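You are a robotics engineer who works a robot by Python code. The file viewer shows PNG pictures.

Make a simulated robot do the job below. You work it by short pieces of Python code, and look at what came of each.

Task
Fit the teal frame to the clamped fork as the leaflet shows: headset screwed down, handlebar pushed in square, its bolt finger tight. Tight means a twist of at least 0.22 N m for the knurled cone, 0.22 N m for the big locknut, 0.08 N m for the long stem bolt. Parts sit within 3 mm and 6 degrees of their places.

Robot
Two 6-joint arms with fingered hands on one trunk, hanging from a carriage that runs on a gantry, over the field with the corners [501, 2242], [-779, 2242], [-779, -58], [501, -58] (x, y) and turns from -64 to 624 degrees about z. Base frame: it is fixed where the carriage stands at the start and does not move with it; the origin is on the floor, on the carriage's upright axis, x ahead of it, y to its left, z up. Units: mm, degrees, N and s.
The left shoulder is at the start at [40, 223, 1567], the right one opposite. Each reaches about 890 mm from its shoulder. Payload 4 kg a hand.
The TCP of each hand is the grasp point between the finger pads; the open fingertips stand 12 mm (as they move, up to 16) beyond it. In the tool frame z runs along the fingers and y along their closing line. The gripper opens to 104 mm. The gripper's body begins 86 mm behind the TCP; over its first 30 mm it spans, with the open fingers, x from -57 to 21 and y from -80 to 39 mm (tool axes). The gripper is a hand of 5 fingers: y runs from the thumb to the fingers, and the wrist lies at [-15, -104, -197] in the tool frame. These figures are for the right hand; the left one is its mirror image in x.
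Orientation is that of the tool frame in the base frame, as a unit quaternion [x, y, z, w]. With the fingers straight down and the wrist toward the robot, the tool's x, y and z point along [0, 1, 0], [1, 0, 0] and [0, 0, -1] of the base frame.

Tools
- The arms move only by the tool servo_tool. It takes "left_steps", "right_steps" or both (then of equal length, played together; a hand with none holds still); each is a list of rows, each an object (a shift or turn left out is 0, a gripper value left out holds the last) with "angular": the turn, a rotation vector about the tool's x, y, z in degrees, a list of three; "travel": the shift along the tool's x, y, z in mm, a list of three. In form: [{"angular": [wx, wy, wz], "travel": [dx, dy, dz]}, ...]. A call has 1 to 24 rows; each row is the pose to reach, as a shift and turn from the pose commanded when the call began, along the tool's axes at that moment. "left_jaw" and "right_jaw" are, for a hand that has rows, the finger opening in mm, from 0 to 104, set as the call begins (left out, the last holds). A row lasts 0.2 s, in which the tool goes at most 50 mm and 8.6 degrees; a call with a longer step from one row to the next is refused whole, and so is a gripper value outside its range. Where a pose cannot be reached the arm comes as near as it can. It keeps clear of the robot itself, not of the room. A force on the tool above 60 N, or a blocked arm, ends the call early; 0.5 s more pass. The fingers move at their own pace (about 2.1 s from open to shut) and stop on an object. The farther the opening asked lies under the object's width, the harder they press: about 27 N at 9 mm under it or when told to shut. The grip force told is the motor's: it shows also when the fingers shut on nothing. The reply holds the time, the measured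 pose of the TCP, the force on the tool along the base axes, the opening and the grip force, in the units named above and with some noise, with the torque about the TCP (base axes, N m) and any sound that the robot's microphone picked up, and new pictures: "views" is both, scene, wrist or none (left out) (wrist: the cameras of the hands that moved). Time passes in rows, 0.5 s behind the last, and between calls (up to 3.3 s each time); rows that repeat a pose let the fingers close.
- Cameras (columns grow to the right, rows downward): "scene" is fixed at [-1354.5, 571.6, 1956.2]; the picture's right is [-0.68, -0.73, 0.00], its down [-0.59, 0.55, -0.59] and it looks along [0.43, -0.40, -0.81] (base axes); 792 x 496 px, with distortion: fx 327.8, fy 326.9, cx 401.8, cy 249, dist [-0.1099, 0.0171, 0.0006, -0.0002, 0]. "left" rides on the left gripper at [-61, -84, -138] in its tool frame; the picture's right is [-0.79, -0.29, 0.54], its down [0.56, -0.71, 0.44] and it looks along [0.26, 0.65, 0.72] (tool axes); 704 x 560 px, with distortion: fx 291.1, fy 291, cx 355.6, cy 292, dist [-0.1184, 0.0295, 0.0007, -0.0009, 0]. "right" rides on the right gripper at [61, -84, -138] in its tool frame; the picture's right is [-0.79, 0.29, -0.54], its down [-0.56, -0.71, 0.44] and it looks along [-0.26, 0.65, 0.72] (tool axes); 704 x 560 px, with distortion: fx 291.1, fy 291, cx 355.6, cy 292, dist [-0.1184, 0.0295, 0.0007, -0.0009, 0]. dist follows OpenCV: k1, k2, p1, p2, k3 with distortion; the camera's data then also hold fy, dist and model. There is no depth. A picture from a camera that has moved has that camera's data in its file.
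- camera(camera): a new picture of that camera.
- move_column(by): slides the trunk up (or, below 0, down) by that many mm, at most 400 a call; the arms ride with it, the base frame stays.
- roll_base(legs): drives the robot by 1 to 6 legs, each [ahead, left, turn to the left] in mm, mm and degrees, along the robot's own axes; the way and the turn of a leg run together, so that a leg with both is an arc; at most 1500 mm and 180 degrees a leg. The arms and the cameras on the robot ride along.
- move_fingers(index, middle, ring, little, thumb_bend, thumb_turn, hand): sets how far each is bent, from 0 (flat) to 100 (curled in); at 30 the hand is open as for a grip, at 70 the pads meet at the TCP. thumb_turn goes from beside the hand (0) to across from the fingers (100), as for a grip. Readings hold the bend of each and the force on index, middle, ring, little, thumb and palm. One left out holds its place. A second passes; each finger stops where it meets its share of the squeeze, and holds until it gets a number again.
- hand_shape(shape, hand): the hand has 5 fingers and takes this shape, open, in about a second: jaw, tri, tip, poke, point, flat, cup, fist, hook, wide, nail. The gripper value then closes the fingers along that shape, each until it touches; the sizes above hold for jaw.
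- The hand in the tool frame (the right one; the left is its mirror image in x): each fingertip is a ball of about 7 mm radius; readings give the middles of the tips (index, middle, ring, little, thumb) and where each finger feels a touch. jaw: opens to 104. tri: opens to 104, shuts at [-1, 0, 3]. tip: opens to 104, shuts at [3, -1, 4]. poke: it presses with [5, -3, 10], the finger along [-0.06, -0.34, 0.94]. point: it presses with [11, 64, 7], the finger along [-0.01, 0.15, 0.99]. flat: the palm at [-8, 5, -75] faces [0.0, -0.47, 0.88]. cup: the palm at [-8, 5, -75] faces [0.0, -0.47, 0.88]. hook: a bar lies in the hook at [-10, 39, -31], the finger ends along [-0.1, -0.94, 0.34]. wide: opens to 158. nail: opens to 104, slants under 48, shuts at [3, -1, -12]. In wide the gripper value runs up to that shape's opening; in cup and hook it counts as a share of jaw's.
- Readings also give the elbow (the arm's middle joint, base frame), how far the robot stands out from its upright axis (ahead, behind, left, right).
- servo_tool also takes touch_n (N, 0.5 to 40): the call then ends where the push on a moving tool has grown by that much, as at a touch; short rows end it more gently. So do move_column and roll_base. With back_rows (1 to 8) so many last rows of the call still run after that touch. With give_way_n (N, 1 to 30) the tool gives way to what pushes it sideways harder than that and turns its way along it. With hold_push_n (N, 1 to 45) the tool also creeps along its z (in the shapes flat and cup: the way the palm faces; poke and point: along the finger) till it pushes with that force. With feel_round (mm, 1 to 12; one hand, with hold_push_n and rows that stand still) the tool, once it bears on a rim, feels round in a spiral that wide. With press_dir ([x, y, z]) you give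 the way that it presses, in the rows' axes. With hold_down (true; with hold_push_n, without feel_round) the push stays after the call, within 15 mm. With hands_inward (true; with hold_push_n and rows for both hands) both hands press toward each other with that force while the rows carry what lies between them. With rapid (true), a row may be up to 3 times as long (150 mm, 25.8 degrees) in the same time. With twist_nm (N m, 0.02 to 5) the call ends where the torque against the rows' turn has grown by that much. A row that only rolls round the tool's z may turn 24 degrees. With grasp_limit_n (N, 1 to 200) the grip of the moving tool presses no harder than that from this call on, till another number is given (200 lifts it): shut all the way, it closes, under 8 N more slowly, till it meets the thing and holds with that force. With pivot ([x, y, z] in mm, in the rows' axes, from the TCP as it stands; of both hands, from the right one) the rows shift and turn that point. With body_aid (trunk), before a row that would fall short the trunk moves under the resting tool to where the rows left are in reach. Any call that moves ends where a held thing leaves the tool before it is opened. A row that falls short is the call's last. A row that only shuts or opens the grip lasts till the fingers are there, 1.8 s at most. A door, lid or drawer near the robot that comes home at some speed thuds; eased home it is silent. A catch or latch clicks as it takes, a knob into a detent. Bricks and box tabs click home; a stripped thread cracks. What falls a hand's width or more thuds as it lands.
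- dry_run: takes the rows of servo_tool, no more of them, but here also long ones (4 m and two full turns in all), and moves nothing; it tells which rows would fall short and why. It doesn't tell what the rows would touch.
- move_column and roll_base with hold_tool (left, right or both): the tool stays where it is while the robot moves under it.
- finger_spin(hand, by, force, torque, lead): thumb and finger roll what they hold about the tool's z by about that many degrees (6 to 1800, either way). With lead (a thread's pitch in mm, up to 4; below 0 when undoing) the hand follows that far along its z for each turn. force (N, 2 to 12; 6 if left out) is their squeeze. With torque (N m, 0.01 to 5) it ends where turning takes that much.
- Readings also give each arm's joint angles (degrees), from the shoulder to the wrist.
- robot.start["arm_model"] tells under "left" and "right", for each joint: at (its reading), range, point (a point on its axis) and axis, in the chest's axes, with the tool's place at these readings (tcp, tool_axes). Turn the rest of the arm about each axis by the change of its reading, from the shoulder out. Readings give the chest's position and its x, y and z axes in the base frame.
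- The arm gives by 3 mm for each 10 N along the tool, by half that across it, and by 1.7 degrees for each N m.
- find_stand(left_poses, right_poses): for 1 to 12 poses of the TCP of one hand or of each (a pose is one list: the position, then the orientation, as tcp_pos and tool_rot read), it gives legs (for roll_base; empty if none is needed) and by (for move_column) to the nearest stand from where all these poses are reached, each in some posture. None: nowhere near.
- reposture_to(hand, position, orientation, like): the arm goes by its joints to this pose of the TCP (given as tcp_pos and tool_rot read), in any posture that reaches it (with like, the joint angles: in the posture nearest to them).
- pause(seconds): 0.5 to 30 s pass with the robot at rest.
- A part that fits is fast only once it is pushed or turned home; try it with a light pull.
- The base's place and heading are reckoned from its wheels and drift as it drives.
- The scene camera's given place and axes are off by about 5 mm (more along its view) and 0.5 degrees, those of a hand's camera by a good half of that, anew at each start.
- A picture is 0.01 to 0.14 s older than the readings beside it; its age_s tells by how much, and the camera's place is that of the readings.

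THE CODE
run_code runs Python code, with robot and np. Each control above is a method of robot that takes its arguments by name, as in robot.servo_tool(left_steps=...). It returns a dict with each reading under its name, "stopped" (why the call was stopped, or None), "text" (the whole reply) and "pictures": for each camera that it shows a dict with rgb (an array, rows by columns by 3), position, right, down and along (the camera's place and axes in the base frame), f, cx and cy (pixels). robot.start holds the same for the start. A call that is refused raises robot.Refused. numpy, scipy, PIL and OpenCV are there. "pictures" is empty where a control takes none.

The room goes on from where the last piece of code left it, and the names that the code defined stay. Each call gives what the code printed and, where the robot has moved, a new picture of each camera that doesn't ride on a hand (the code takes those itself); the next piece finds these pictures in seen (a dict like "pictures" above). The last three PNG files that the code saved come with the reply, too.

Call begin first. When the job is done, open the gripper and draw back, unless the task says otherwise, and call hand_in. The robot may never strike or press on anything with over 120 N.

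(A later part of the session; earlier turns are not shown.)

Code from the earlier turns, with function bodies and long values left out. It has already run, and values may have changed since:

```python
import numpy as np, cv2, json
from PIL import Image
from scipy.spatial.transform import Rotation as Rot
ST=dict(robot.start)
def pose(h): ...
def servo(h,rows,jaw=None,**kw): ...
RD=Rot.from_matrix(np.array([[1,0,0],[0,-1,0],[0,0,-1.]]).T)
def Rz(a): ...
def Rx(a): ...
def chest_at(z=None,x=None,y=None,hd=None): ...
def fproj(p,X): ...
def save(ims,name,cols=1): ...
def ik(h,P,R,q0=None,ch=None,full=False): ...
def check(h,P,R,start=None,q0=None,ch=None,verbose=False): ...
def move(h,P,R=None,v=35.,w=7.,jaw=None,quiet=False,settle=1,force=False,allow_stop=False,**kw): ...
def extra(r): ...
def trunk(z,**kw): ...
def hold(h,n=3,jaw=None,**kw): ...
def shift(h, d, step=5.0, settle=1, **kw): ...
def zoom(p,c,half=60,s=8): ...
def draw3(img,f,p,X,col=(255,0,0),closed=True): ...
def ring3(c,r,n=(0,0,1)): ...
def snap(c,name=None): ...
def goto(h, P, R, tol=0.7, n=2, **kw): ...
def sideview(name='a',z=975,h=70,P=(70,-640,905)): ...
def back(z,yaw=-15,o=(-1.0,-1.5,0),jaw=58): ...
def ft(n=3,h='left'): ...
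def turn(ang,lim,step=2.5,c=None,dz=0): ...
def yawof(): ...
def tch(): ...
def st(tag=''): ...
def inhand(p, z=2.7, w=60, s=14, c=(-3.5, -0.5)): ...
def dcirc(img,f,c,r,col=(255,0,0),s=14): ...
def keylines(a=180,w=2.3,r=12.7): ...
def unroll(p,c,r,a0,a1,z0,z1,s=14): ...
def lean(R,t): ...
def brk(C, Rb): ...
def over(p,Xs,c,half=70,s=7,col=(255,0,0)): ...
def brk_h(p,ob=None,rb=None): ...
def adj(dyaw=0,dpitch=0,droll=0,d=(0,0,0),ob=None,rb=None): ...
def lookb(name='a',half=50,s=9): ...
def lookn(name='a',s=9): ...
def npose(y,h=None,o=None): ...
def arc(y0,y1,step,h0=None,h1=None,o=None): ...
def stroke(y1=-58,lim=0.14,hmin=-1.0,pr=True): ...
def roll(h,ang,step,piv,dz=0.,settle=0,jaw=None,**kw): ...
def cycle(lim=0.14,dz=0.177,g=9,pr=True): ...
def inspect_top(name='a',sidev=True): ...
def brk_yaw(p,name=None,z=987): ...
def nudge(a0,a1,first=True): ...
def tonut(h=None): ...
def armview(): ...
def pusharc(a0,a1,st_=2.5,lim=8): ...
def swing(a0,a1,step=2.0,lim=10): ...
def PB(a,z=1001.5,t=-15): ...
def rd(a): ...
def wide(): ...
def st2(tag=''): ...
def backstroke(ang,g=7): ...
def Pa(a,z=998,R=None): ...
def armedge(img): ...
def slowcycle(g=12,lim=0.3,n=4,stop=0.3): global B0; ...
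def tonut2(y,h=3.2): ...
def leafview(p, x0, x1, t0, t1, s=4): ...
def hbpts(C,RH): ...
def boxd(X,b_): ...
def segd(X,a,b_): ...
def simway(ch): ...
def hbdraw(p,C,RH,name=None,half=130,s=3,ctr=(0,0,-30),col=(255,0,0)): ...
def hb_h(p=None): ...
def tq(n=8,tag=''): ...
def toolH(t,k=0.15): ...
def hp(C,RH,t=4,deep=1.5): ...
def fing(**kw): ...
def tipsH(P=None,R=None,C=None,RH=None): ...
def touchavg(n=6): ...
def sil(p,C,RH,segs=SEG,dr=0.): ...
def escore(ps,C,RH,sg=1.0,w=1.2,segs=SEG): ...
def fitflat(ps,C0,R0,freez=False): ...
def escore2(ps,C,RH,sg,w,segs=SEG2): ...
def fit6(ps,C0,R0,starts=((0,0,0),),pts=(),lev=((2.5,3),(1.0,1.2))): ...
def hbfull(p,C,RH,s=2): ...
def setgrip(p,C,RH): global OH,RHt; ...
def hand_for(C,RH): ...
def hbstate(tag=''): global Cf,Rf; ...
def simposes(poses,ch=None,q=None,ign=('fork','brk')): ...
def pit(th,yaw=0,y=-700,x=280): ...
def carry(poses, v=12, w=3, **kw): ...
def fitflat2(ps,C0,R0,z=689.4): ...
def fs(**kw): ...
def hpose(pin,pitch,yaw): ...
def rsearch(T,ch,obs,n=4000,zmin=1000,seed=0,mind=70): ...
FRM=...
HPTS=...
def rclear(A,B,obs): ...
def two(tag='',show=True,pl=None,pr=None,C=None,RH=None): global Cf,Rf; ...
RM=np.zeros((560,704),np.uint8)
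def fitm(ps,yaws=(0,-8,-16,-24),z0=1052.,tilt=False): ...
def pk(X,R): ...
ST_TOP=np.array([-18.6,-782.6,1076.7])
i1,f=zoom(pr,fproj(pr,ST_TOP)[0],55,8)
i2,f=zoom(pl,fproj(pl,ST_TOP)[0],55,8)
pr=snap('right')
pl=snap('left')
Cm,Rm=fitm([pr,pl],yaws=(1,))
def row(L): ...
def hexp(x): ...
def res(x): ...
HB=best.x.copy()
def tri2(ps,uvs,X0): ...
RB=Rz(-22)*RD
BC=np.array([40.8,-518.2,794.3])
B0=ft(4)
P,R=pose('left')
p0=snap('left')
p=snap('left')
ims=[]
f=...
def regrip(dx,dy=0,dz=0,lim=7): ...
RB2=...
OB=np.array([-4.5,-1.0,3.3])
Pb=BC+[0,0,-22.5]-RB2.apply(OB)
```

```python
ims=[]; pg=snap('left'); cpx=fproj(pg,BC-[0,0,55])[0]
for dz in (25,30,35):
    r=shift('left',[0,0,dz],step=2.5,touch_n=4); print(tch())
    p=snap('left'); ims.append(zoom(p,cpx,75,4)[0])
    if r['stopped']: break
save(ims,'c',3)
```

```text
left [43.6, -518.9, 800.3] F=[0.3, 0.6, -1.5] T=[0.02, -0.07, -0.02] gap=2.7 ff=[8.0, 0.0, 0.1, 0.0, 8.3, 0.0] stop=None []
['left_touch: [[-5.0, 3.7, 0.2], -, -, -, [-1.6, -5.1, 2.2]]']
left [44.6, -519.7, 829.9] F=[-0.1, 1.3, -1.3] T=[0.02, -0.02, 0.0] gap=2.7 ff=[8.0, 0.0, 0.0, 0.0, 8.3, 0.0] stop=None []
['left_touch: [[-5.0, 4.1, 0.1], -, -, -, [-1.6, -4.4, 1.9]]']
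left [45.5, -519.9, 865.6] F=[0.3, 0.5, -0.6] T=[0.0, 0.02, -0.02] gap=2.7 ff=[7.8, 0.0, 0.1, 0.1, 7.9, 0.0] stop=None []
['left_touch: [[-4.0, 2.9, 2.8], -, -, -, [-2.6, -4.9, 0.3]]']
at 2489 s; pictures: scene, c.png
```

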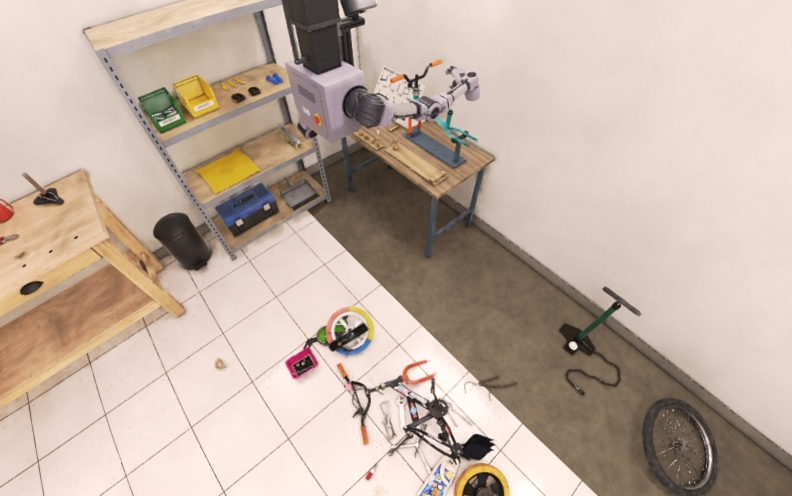

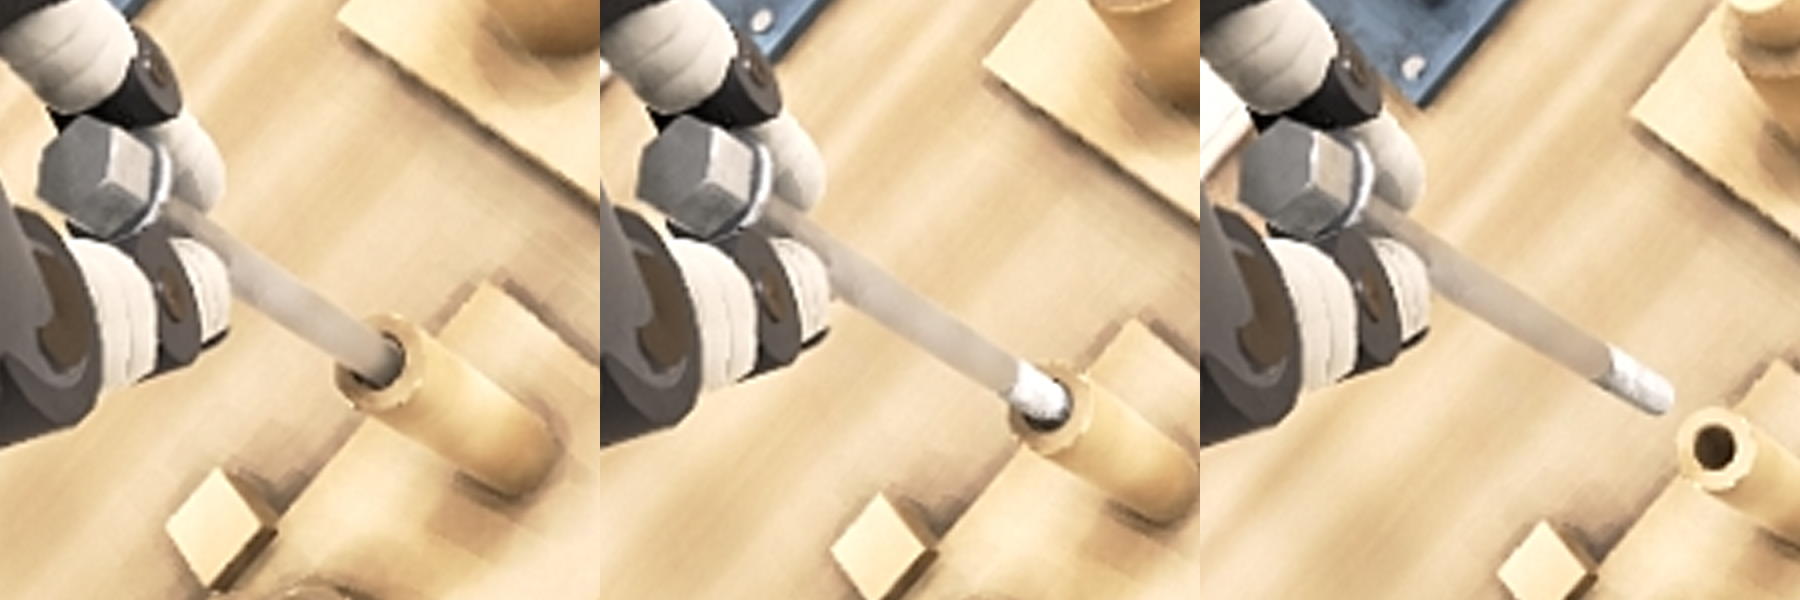

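```python
print(ST['left_joint angles'])
ch=chest_at(1420)
Ptop=ST_TOP+[0,0,135]-RB2.apply(OB)
W=[(np.array([45,-520,980.]),RB2),(np.array([70,-620,1110.]),RB2),(np.array([60,-740,1225.]),RB2),(Ptop+[0,0,10],RB2),(Ptop-[0,0,125],RB2)]
q=None
for A,B in zip(W[:-1],W[1:]): q=check('left',*B,start=A,q0=q,ch=ch,verbose=True)[3]
LH=[(Ptop-[0,0,dz]+RB2.apply(np.array(X)*[-1,1,1]),15) for X in HPTS for dz in (0,60,125)]
OBS=FRM+hbpts(Cm,Rz(0))+LH
def rsearch2(T,ch,obs,n=6000,seed=1,mind=60):
    rng=np.random.default_rng(seed); out=[]; Xo=np.array([X for X,_ in obs]); ro=np.array([r_ for _,r_ in obs])
    for i in range(n):
        P_=np.array([rng.uniform(-350,-150),rng.uniform(-880,-650),rng.uniform(1040,1200)])
        az=rng.uniform(-90,60); tl=rng.uniform(0,80); yw=rng.uniform(10,120)
        ax=np.array([np.sin(np.radians(az)),-np.cos(np.radians(az)),0]); R_=Rot.from_rotvec(ax*np.radians(tl))*Rz(yw)*RD
        o=P_+R_.apply([61,-84,-138]); d=R_.inv().apply(T-o); al=d@[-0.26,0.65,0.72]
        if al<50: continue
        u=355.6+291*(d@[-0.79,0.29,-0.54])/al; v=292+291*(d@[-0.56,-0.71,0.44])/al
        if not(130<u<290 and 120<v<320): continue
        w=P_+R_.apply([-15,-104,-197])
        if w[0]>ch[0][0]-223+45 or not(1060<o[2]<1200): continue
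        if (np.linalg.norm((P_+R_.apply(HPTS))[:,None]-Xo[None],axis=2)-ro).min()<mind: continue
        out.append((np.linalg.norm(d),P_,R_,u,v,o))
    out.sort(key=lambda a:a[0]); res=[]
    for dd,P_,R_,u,v,o in out[:80]:
        q,e,JP=ik('right',P_,R_,np.array([50,0,0,60,70,-70,-70.]),ch,True)
        if e<1 and q[1]>-4 and abs(q[5])<106 and q[3]>15:
            res.append((P_,R_)); print(round(dd),P_.round(0),o.round(0),q.round(0),round(u),round(v),R_.apply([0,0,1]).round(2))
            if len(res)>5: break
    return res
RS=rsearch2(ST_TOP+[0,0,40],ch,OBS)
```

```text
[-6.0, 16.7, 0.0, 117.9, 28.1, -66.9, -13.7]
check left [  70. -620. 1110.] err 0.0 q [ 19.  21.   0. 112.  34. -85. -10.] minq2 18 clear 107 bar
check left [  60. -740. 1225.] err 0.0 q [ 49.  12.   0.  85.  27. -92. -16.] minq2 12 clear 131 bar
check left [ -14.6 -784.8 1225.1] err 0.0 q [ 55.   1.   0.  73.  16. -86. -17.] minq2 1 clear 121 bar
check left [ -14.6 -784.8 1090.1] err 0.0 q [ 45.   1.   0.  66.  17. -70. -22.] minq2 1 clear 65 bar
353 [-263. -780. 1118.] [-334. -627. 1080.] [  35.   -2.    0.   61.  105.  -46. -107.] 162 237 [ 0.6 -0.7 -0.4]
361 [-283. -837. 1147.] [-369. -705. 1076.] [  50.    0.    0.   40.  107.  -54. -148.] 221 122 [ 0.4 -0.9 -0.2]
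367 [-231. -742. 1064.] [-362. -655. 1135.] [ 44.  -3.   0.  41.  88. -56. -22.] 224 309 [ 1.   0.1 -0.2]
374 [-287. -791. 1109.] [-364. -647. 1166.] [ 40.  -3.   0.  65.  65. -50. -43.] 139 239 [ 0.7 -0.3 -0.7]
377 [-242. -737. 1127.] [-355. -619. 1071.] [  35.   -1.    0.   64.  100.  -63. -118.] 246 289 [ 0.7 -0.7 -0.3]
377 [-264. -727. 1172.] [-342. -589. 1104.] [  25.   -2.    0.   84.  100.  -49. -109.] 157 287 [ 0.6 -0.8 -0.2]
at 2489 s; pictures: none, as the robot has not moved
```

```python
Pr,Rr=pose('right')
trunk(1420)
P3=np.array([-243,-780,1110.])
check('right',P3,Rr,verbose=True)
move('right',P3,Rr,v=25)
for P_,R_ in W[1:3]: move('left',P_,R_,v=14)
move('left',Ptop+[0,0,8],RB2,v=8); st2()
pl=snap('left'); pr=snap('right'); pr['mask']=RM
Image.fromarray(np.hstack([pl['rgb'],pr['rgb']])).save('b.png')
i1,f=zoom(pr,fproj(pr,ST_TOP+[0,0,55])[0],75,6); draw3(i1,f,pr,ring3(ST_TOP,10.35)); i2,f=zoom(pl,fproj(pl,ST_TOP+[0,0,70])[0],75,6); draw3(i2,f,pl,ring3(ST_TOP,10.35))
save([i1,i2],'c',2)
```

```text
chest [-240.2, -58.1, 1420.7] None []
check right [-243. -780. 1110.] err 2.7 q [ 61.  -1.   0.  22.  93. -67. -98.] minq2 -1 clear 180 wall
Traceback (most recent call last):
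  File "code297", line 5, in <module>
    move('right',P3,Rr,v=25)
    ~~~~^^^^^^^^^^^^^^^^^^^^
  File "code24", line 46, in move
    if not force and (em>2 or q2<-7 or worst[0]<15): raise Abort(f'{h} {P}: ik err {em:.1f} minq2 {q2:.1f} clear {worst} q {q}')
                                                     ^^^^^^^^^^^^^^^^^^^^^^^^^^^^^^^^^^^^^^^^^^^^^^^^^^^^^^^^^^^^^^^^^^^^^^^^^^^
Abort: right [-243. -780. 1110.]: ik err 2.7 minq2 -1.5 clear (np.float64(180.4766430350519), 'wall') q [ 60.8  -0.8   0.   21.8  92.6 -66.9 -98.3]
at 2491 s; pictures: scene
```

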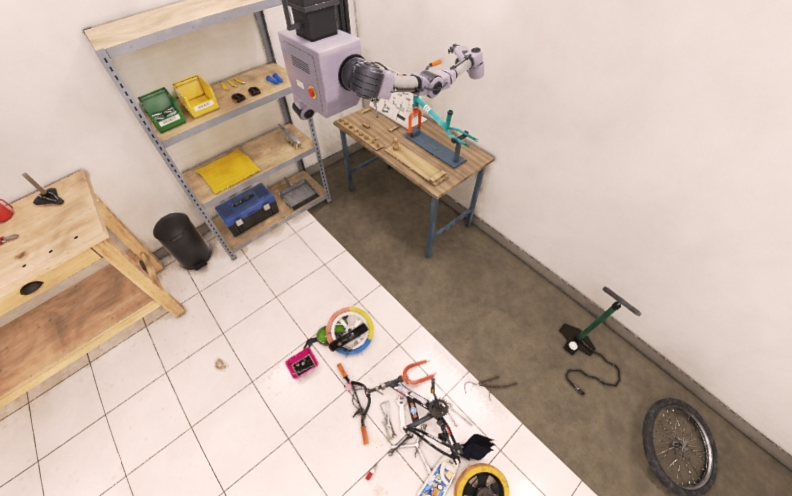

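```python
move('right',[-243,-750,1115.],Rr,v=25)
for P_,R_ in W[1:3]: move('left',P_,R_,v=14)
move('left',Ptop+[0,0,8],RB2,v=8); st2()
pl=snap('left'); pr=snap('right'); pr['mask']=RM
Image.fromarray(np.hstack([pl['rgb'],pr['rgb']])).save('b.png')
i1,f=zoom(pr,fproj(pr,ST_TOP+[0,0,55])[0],75,6); draw3(i1,f,pr,ring3(ST_TOP,10.35)); i2,f=zoom(pl,fproj(pl,ST_TOP+[0,0,70])[0],75,6); draw3(i2,f,pl,ring3(ST_TOP,10.35))
save([i1,i2],'c',2)
```

```text
right at [-243.8 -750.9 1116. ] err 1.6mm 0.0deg F=[0.0, -0.3, 0.0] gap=53.2 stop=None []
left at [  69.3 -621.  1109.5] err 1.3mm 0.4deg F=[-0.3, 0.2, -0.2] gap=2.7 stop=None []
left at [  61.  -739.5 1225.5] err 1.2mm 0.4deg F=[-0.5, 0.7, -0.6] gap=2.7 stop=None []
left at [ -14.5 -784.4 1223.4] err 0.5mm 0.3deg F=[0.6, 0.4, 0.0] gap=2.7 stop=None []
 2501.6 z 1223.4 gap 2.7 tipdist 18.2 8.1 8.2 F [0.6, 0.4, 0.0] Tz 0.0 ['left_touch: [[-4.1, 3.0, 2.2], -, -, -, [-2.3, -4.1, 1.3]]']
at 2502 s; pictures: scene, b.png, c.png
```

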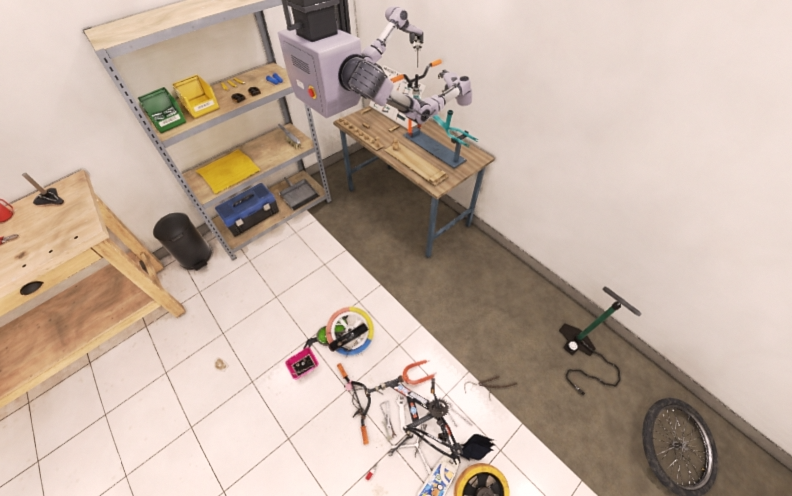

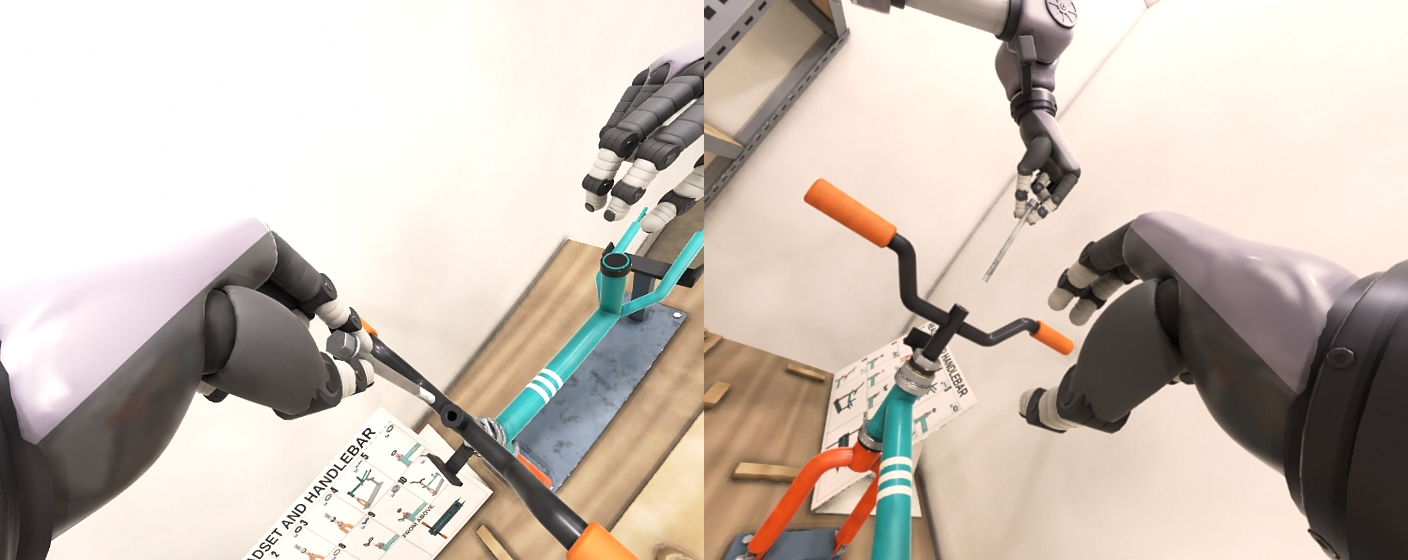

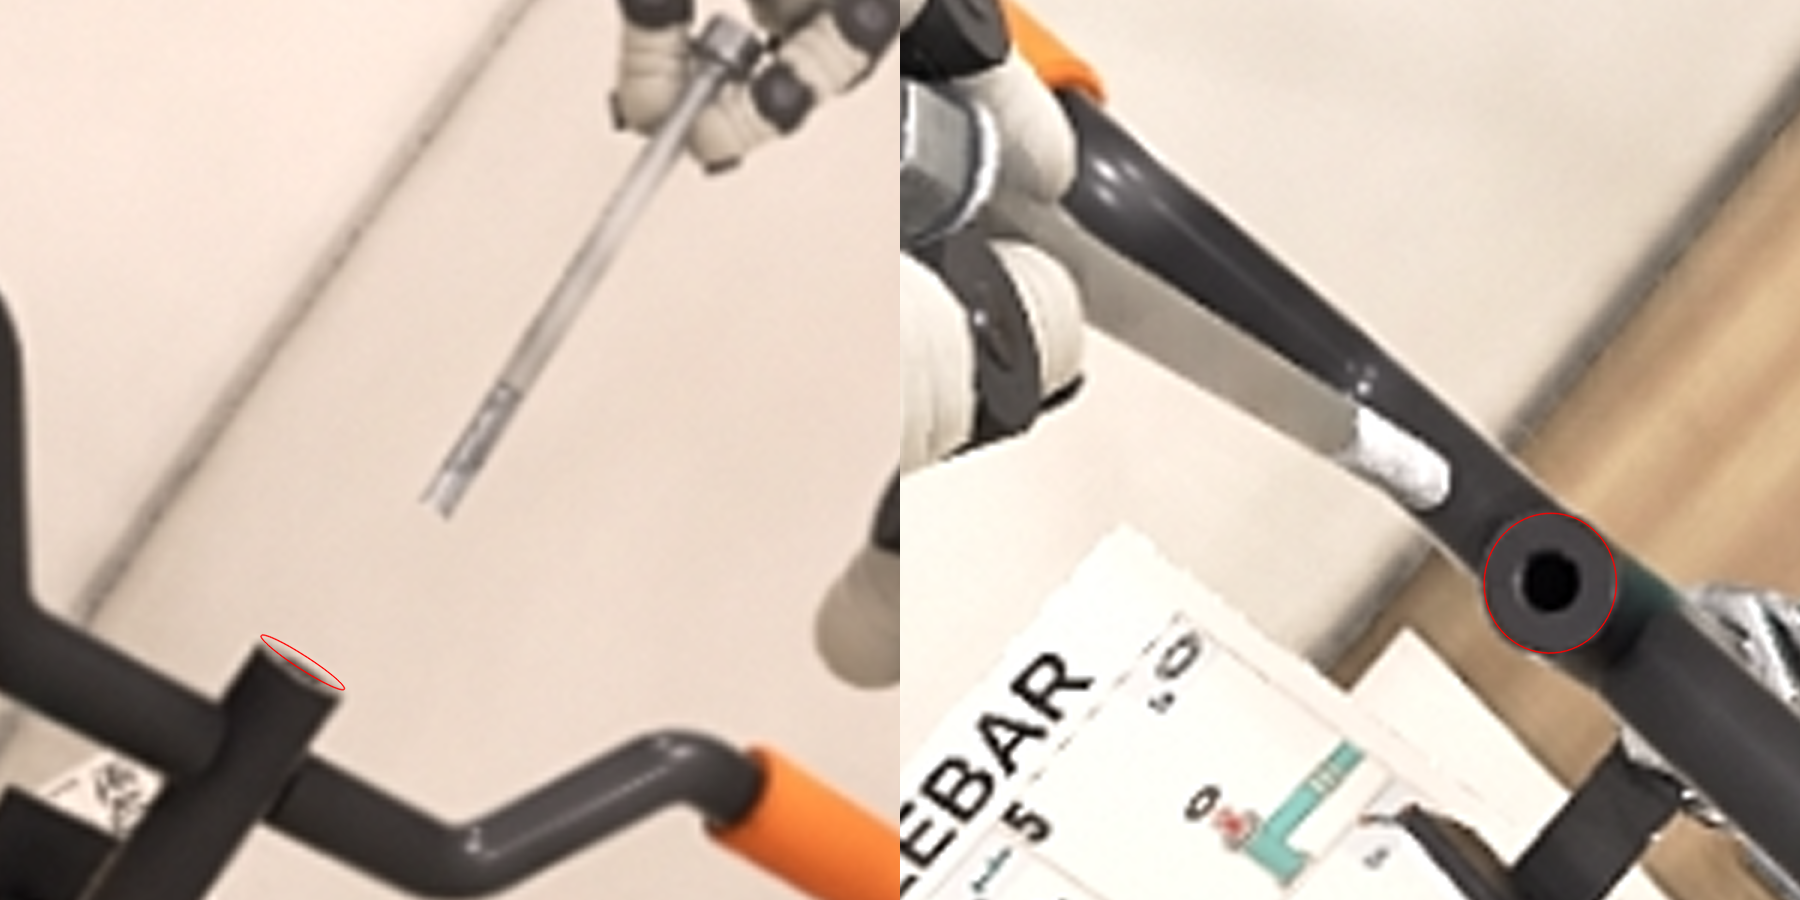

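```python
cr=fproj(pr,ST_TOP+[0,0,55])[0]-75; cl=fproj(pl,ST_TOP+[0,0,70])[0]-75
U=lambda c,u,s=6:c+np.array(u)/s
TIPW,e1=tri2([pr,pl],[U(cr,(433,508)),U(cl,(524,483))],ST_TOP+[0,0,30])
HOLE,e2=tri2([pr,pl],[U(cr,(298,668)),U(cl,(650,582))],ST_TOP)
HEADW,e3=tri2([pr,pl],[U(cr,(733,27)),cpx-75+np.array([80,165])/4],ST_TOP+[0,0,160])
print(TIPW,e1,HOLE,e2,HEADW,e3)
ax=HEADW-TIPW; print('len',np.linalg.norm(ax),'tilt deg',np.degrees(ax[:2]/ax[2]))
P,R=pl['tcp']; OT=R.inv().apply(TIPW-P); OA=R.inv().apply(ax/np.linalg.norm(ax)); print(OT,R.inv().apply(HEADW-P))
```

```text
[ -19.8 -786.5 1119.3] 0.044304533520307186 [ -18.5 -782.9 1075.2] 0.21071445853371293 [ -17.6 -780.5 1244.7] 0.8266532779322185
len 125.51639105990483 tilt deg [1.  2.7]
[ -3.6 -10.1 104.1] [ -3.9   0.4 -21. ]
at 2502 s; pictures: none, as the robot has not moved
```

```python
def bolt_pose(tip):
    P,R=pose('left'); a=R.apply(OA); rv=np.cross(a,[0,0,1.]); R2=Rot.from_rotvec(rv)*R
    return np.array(tip)-R2.apply(OT),R2
Pn,Rn=bolt_pose(HOLE+[0,0,7])
move('left',Pn+[0,0,12],Rn,v=5,w=1); goto('left',Pn,Rn)
def boltview():
    global pl,pr,cr,cl
    pl=snap('left'); pr=snap('right'); P,R=pl['tcp']; tip=P+R.apply(OT); a=R.apply(OA); ims=[]; cs=[]
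    for p in (pr,pl):
        c=fproj(p,HOLE+[0,0,10])[0]; cs.append(c-25); img,f=zoom(p,c,25,16)
        draw3(img,f,p,ring3(HOLE,4.4)); draw3(img,f,p,ring3(HOLE,10.35)); draw3(img,f,p,ring3(tip,3.7,a),(0,200,0)); draw3(img,f,p,ring3(tip+25*a,3.7,a),(0,200,0)); ims.append(img)
    cr,cl=cs; save(ims,'c',2); print('tip-hole',(tip-HOLE).round(1))
boltview()
```

```text
left at [ -15.9 -785.1 1196. ] err 2.8mm 0.3deg F=[-0.2, 0.0, -1.6] gap=2.7 stop=None []
goto [ -15.3 -785.1 1187.7] err [-0.1 -0.5 -1. ] 0.17
tip-hole [0.4 0.6 8. ]
at 2505 s; pictures: scene, c.png
```

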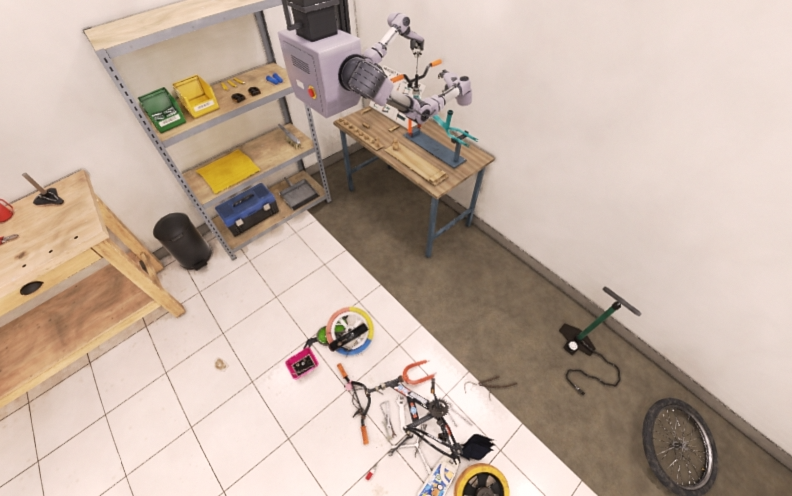

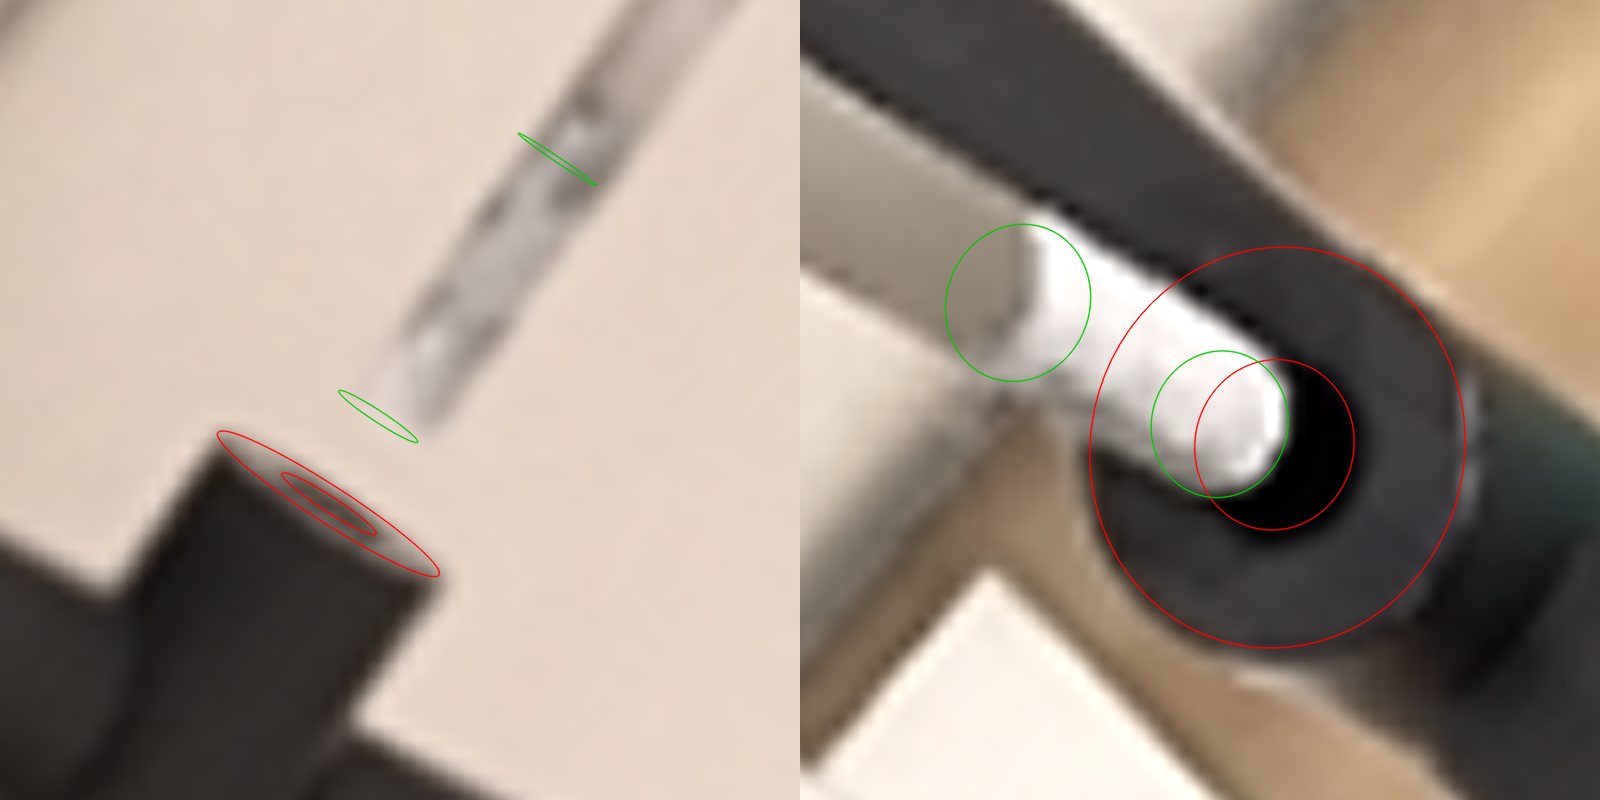

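```python
T1,e1=tri2([pr,pl],[U(cr,(392,410),16),U(cl,(422,417),16)],HOLE+[0,0,8])
H1,e2=tri2([pr,pl],[U(cr,(330,507),16),U(cl,(476,453),16)],HOLE)
print(T1-H1,e1,e2,H1)
P,R=pl['tcp']; OT=R.inv().apply(T1-P); HOLE=H1
dd=HOLE+[0,0,2.5]-T1
shift('left',dd,step=1,settle=2)
boltview()
```

```text
[-0.3  0.6  9.2] 0.3867607082003554 0.3014398804598915 [ -18.3 -782.8 1074.8]
left [-15.5, -787.5, 1179.9] F=[0.3, 0.0, -0.3] T=[0.03, 0.03, -0.01] gap=2.7 ff=[8.1, 0.0, 0.0, 0.0, 8.2, 0.0] stop=None []
tip-hole [-0.6 -1.8  1.2]
at 2506 s; pictures: scene, c.png
```

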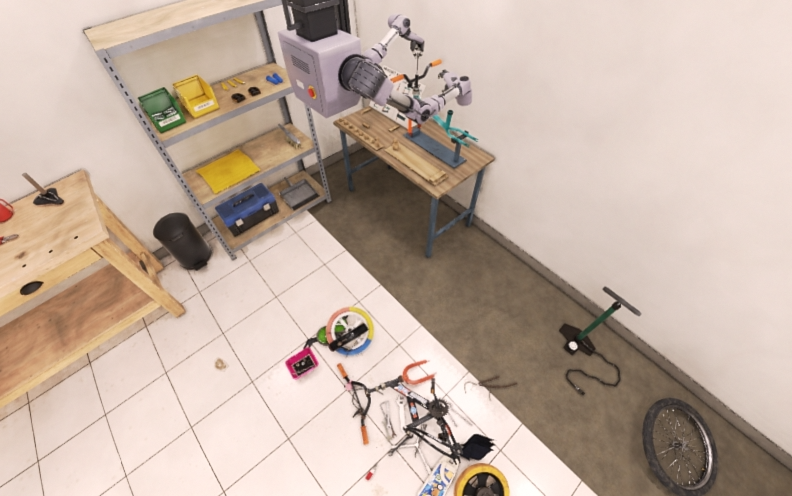

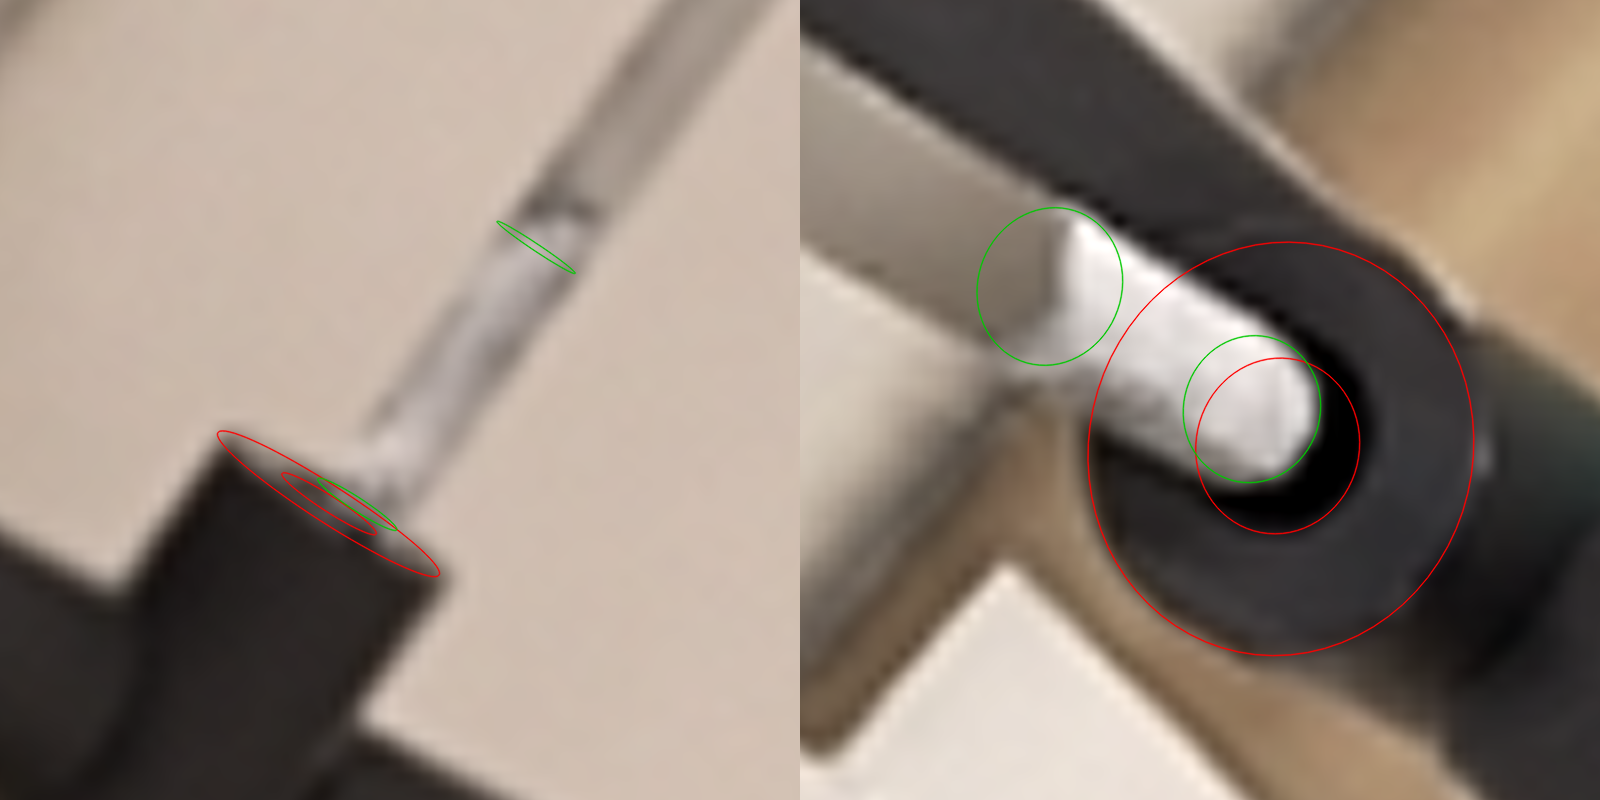

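```python
T1,e1=tri2([pr,pl],[U(cr,(364,500),16),U(cl,(447,412),16)],HOLE+[0,0,2])
H1,e2=tri2([pr,pl],[U(cr,(333,508),16),U(cl,(484,438),16)],HOLE)
print(T1-H1,e1,e2,H1)
dd=H1-T1; dd[2]=0
shift('left',dd*0.9,step=0.6,settle=2)
boltview()
```

```text
[ 0.2 -1.7  1.7] 0.2630386397795224 0.14891104438458105 [ -18.8 -782.9 1074.6]
left [-14.6, -784.7, 1179.3] F=[-0.5, 0.7, -0.1] T=[-0.01, -0.02, -0.01] gap=2.7 ff=[8.2, 0.0, 0.0, 0.1, 8.3, 0.1] stop=None []
tip-hole [0.5 0.5 1. ]
at 2508 s; pictures: scene, c.png
```

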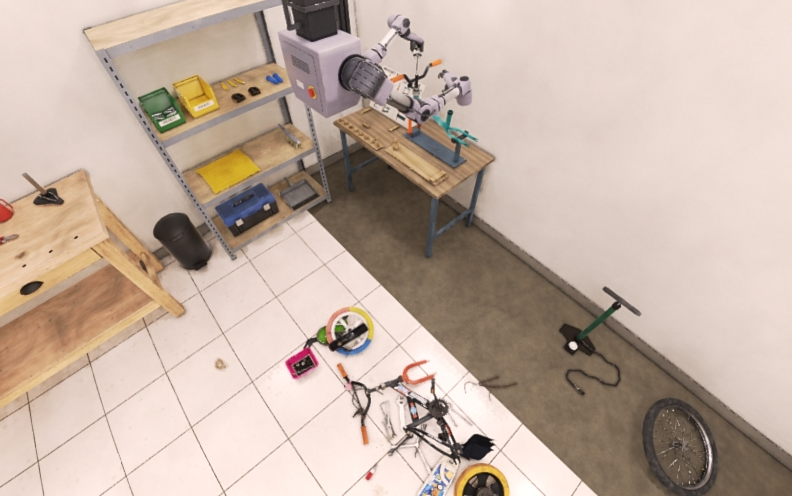

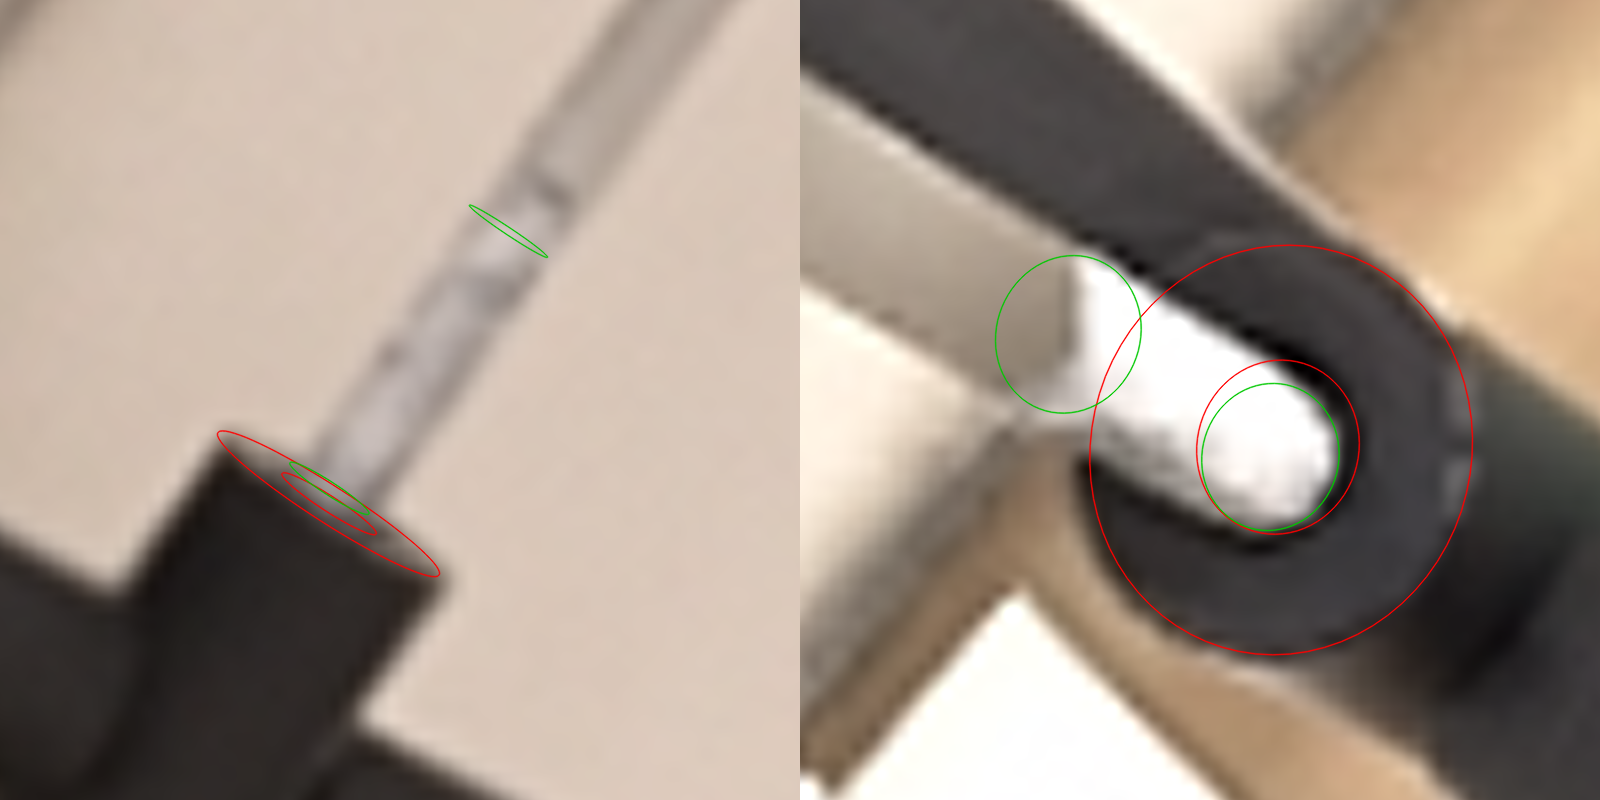

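```python
B0=ft(3)
r=shift('left',[0,0,-14],step=0.8,touch_n=2.5); st2()
boltview()
```

```text
left [-15.2, -785.7, 1165.5] F=[0.5, 0.0, -0.4] T=[-0.02, 0.03, 0.01] gap=2.7 ff=[8.2, 0.1, 0.1, 0.1, 8.2, 0.0] stop=None []
 2513.1 z 1165.5 gap 2.7 tipdist 18.2 8.2 8.2 F [0.5, 0.0, -0.4] Tz 0.01 ['left_touch: [[-4.0, 2.8, 2.2], -, -, -, [-2.1, -5.5, 1.5]]']
tip-hole [ -0.1   0.8 -13.4]
at 2513 s; pictures: scene, c.png
```

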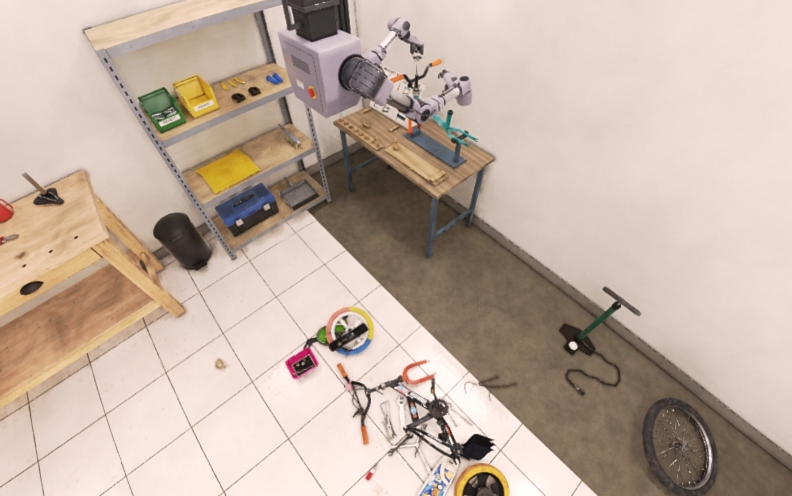

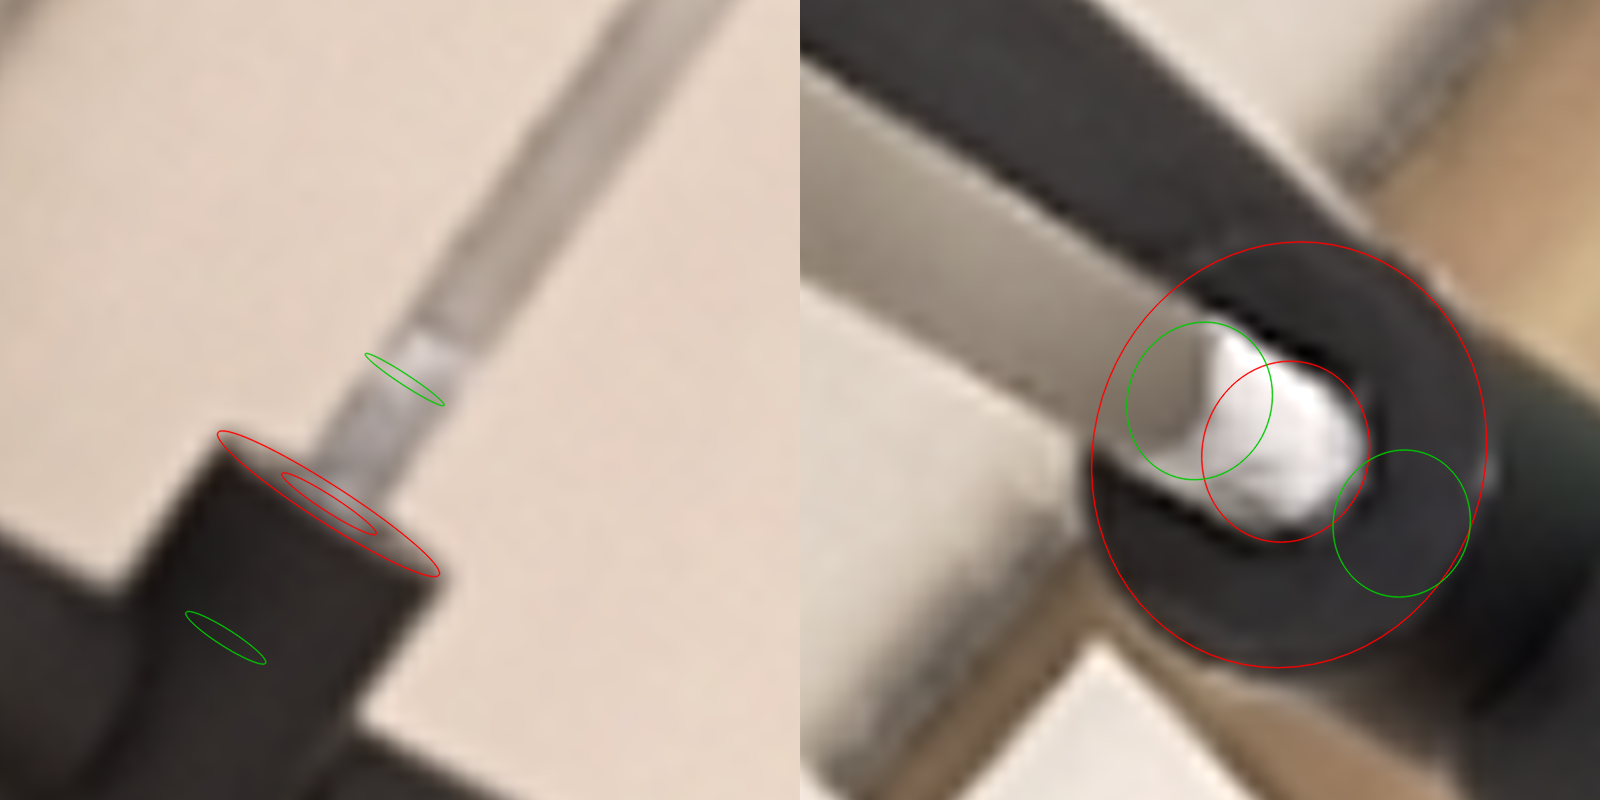

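```python
for dz in (-38,-37):
    r=shift('left',[0,0,dz],step=2,touch_n=3.5); st2()
    if r['stopped']: break
print((ft(2)-B0).round(2))
def topview(name='c'):
    pl=snap('left'); pr=snap('right')
    i1,f=zoom(pr,fproj(pr,HOLE+[0,0,12])[0],30,14); draw3(i1,f,pr,ring3(HOLE,10.35)); i2,f=zoom(pl,fproj(pl,HOLE+[0,0,10])[0],42,10); draw3(i2,f,pl,ring3(HOLE,10.35))
    save([i1,i2],name,2); return pl,pr
pl,pr=topview()
```

```text
left [-15.4, -784.7, 1127.8] F=[0.0, -0.1, -0.4] T=[0.01, -0.01, -0.01] gap=2.7 ff=[8.1, 0.0, 0.1, 0.1, 8.2, 0.0] stop=None []
 2517.3 z 1127.8 gap 2.7 tipdist 18.2 8.1 8.2 F [0.0, -0.1, -0.4] Tz -0.01 ['left_touch: [[-3.9, 2.8, 1.8], -, -, -, [-1.8, -5.1, 0.5]]']
left [-17.2, -785.0, 1091.8] F=[-0.3, 1.1, 0.1] T=[0.01, 0.01, 0.02] gap=2.7 ff=[8.1, 0.0, 0.1, 0.1, 8.1, 0.0] stop=None []
 2521.5 z 1091.8 gap 2.7 tipdist 18.2 8.1 8.1 F [-0.3, 1.1, 0.1] Tz 0.02 ['left_touch: [[-3.6, 2.5, 2.5], -, -, -, [-1.4, -5.2, 1.5]]']
[-0.6  0.1 -0.   0.  -0.1  0. ]
at 2523 s; pictures: scene, c.png
```

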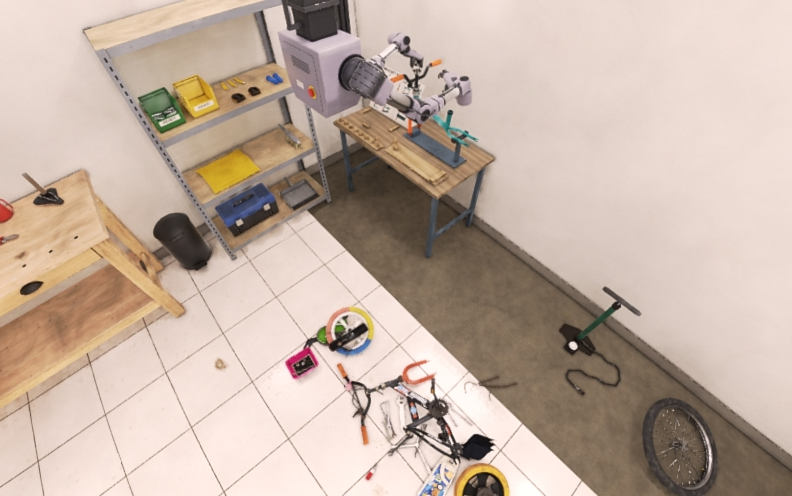

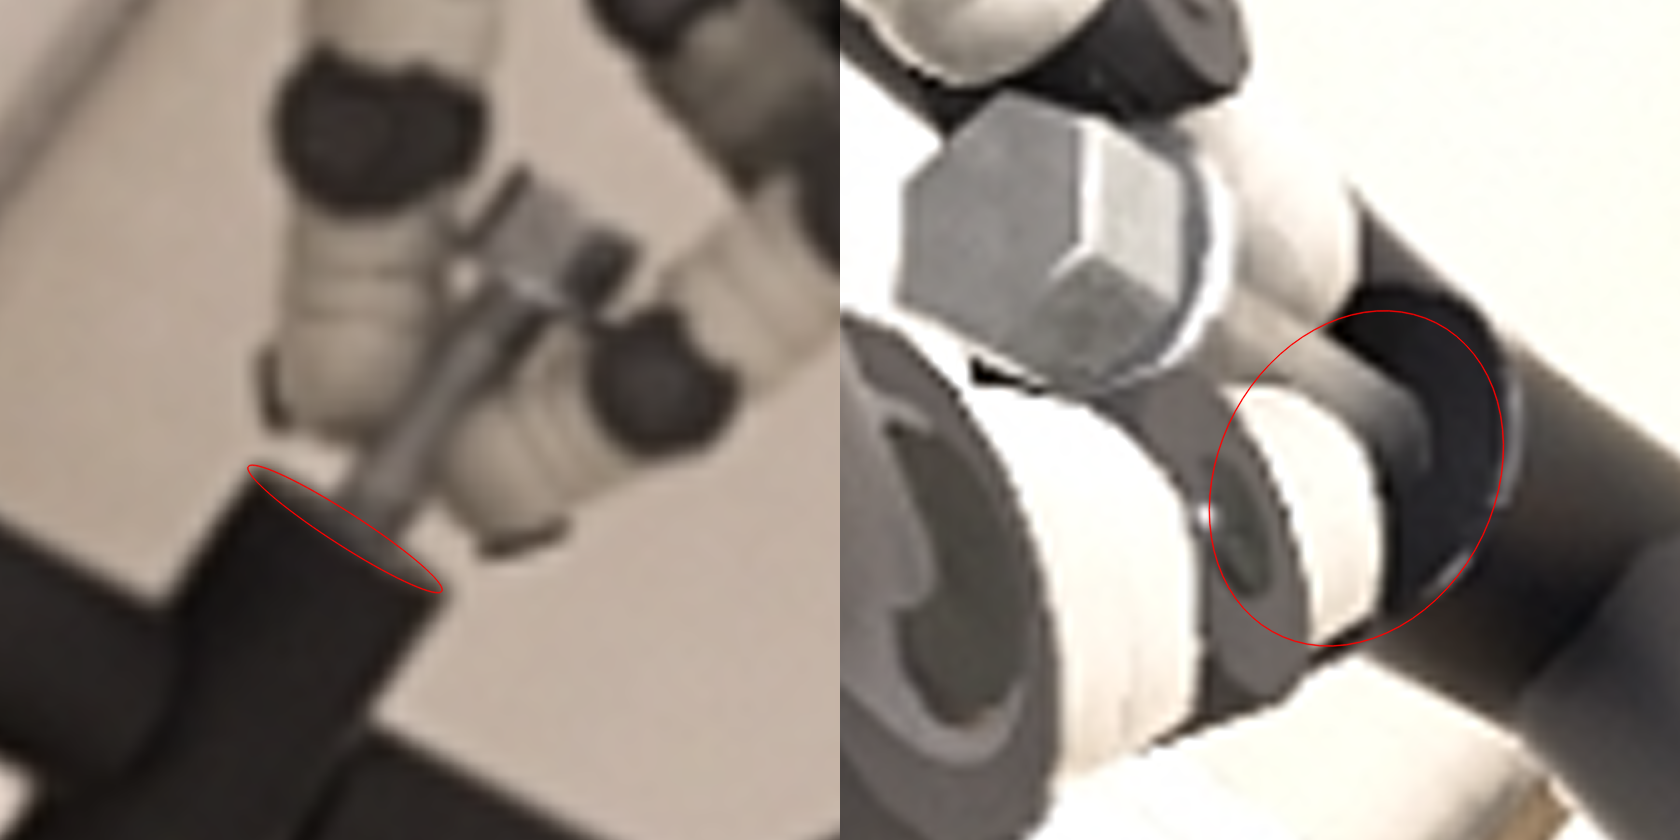

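```python
shift('left',[0.4,0,-2.5],step=0.8,touch_n=3.5)
for j in (8,12,16,20,32):
    r=hold('left',3,jaw=j); st2(); print(extra(r))
pl,pr=topview()
```

```text
left [-16.0, -784.0, 1086.9] F=[0.3, 0.2, -0.1] T=[-0.02, 0.01, -0.01] gap=2.3 ff=[4.3, 0.0, 0.0, 0.0, 4.3, 0.1] stop=None []
 2525.0 z 1086.9 gap 6.1 tipdist 24.0 0.3 0.3 F [0.2, -0.6, -0.8] Tz -0.01 ['left_touch: [[-5.7, 8.1, -3.5], -, -, -, [-1.7, -10.0, -5.5]]']
[]
 2526.3 z 1087.0 gap 9.4 tipdist 29.1 0.5 0.5 F [0.8, -0.6, -0.1] Tz 0.02 ['left_touch: [[-5.7, 7.2, 1.4], -, -, -, [-2.1, -10.5, 0.2]]']
[]
 2527.5 z 1087.2 gap 18.4 tipdist 27.8 0.2 0.7 F [0.5, 0.4, -0.7] Tz 0.02 ['left_touch: [-, -, -, -, [-1.9, -9.9, 6.5]]']
[]
 2528.6 z 1087.2 gap 21.2 tipdist 35.8 0.0 0.0 F [0.1, 0.2, 1.1] Tz 0.01 []
[]
 2529.7 z 1087.1 gap 31.1 tipdist 47.1 0.0 0.0 F [0.9, 0.9, -0.8] Tz 0.01 []
[]
at 2530 s; pictures: scene, c.png
```

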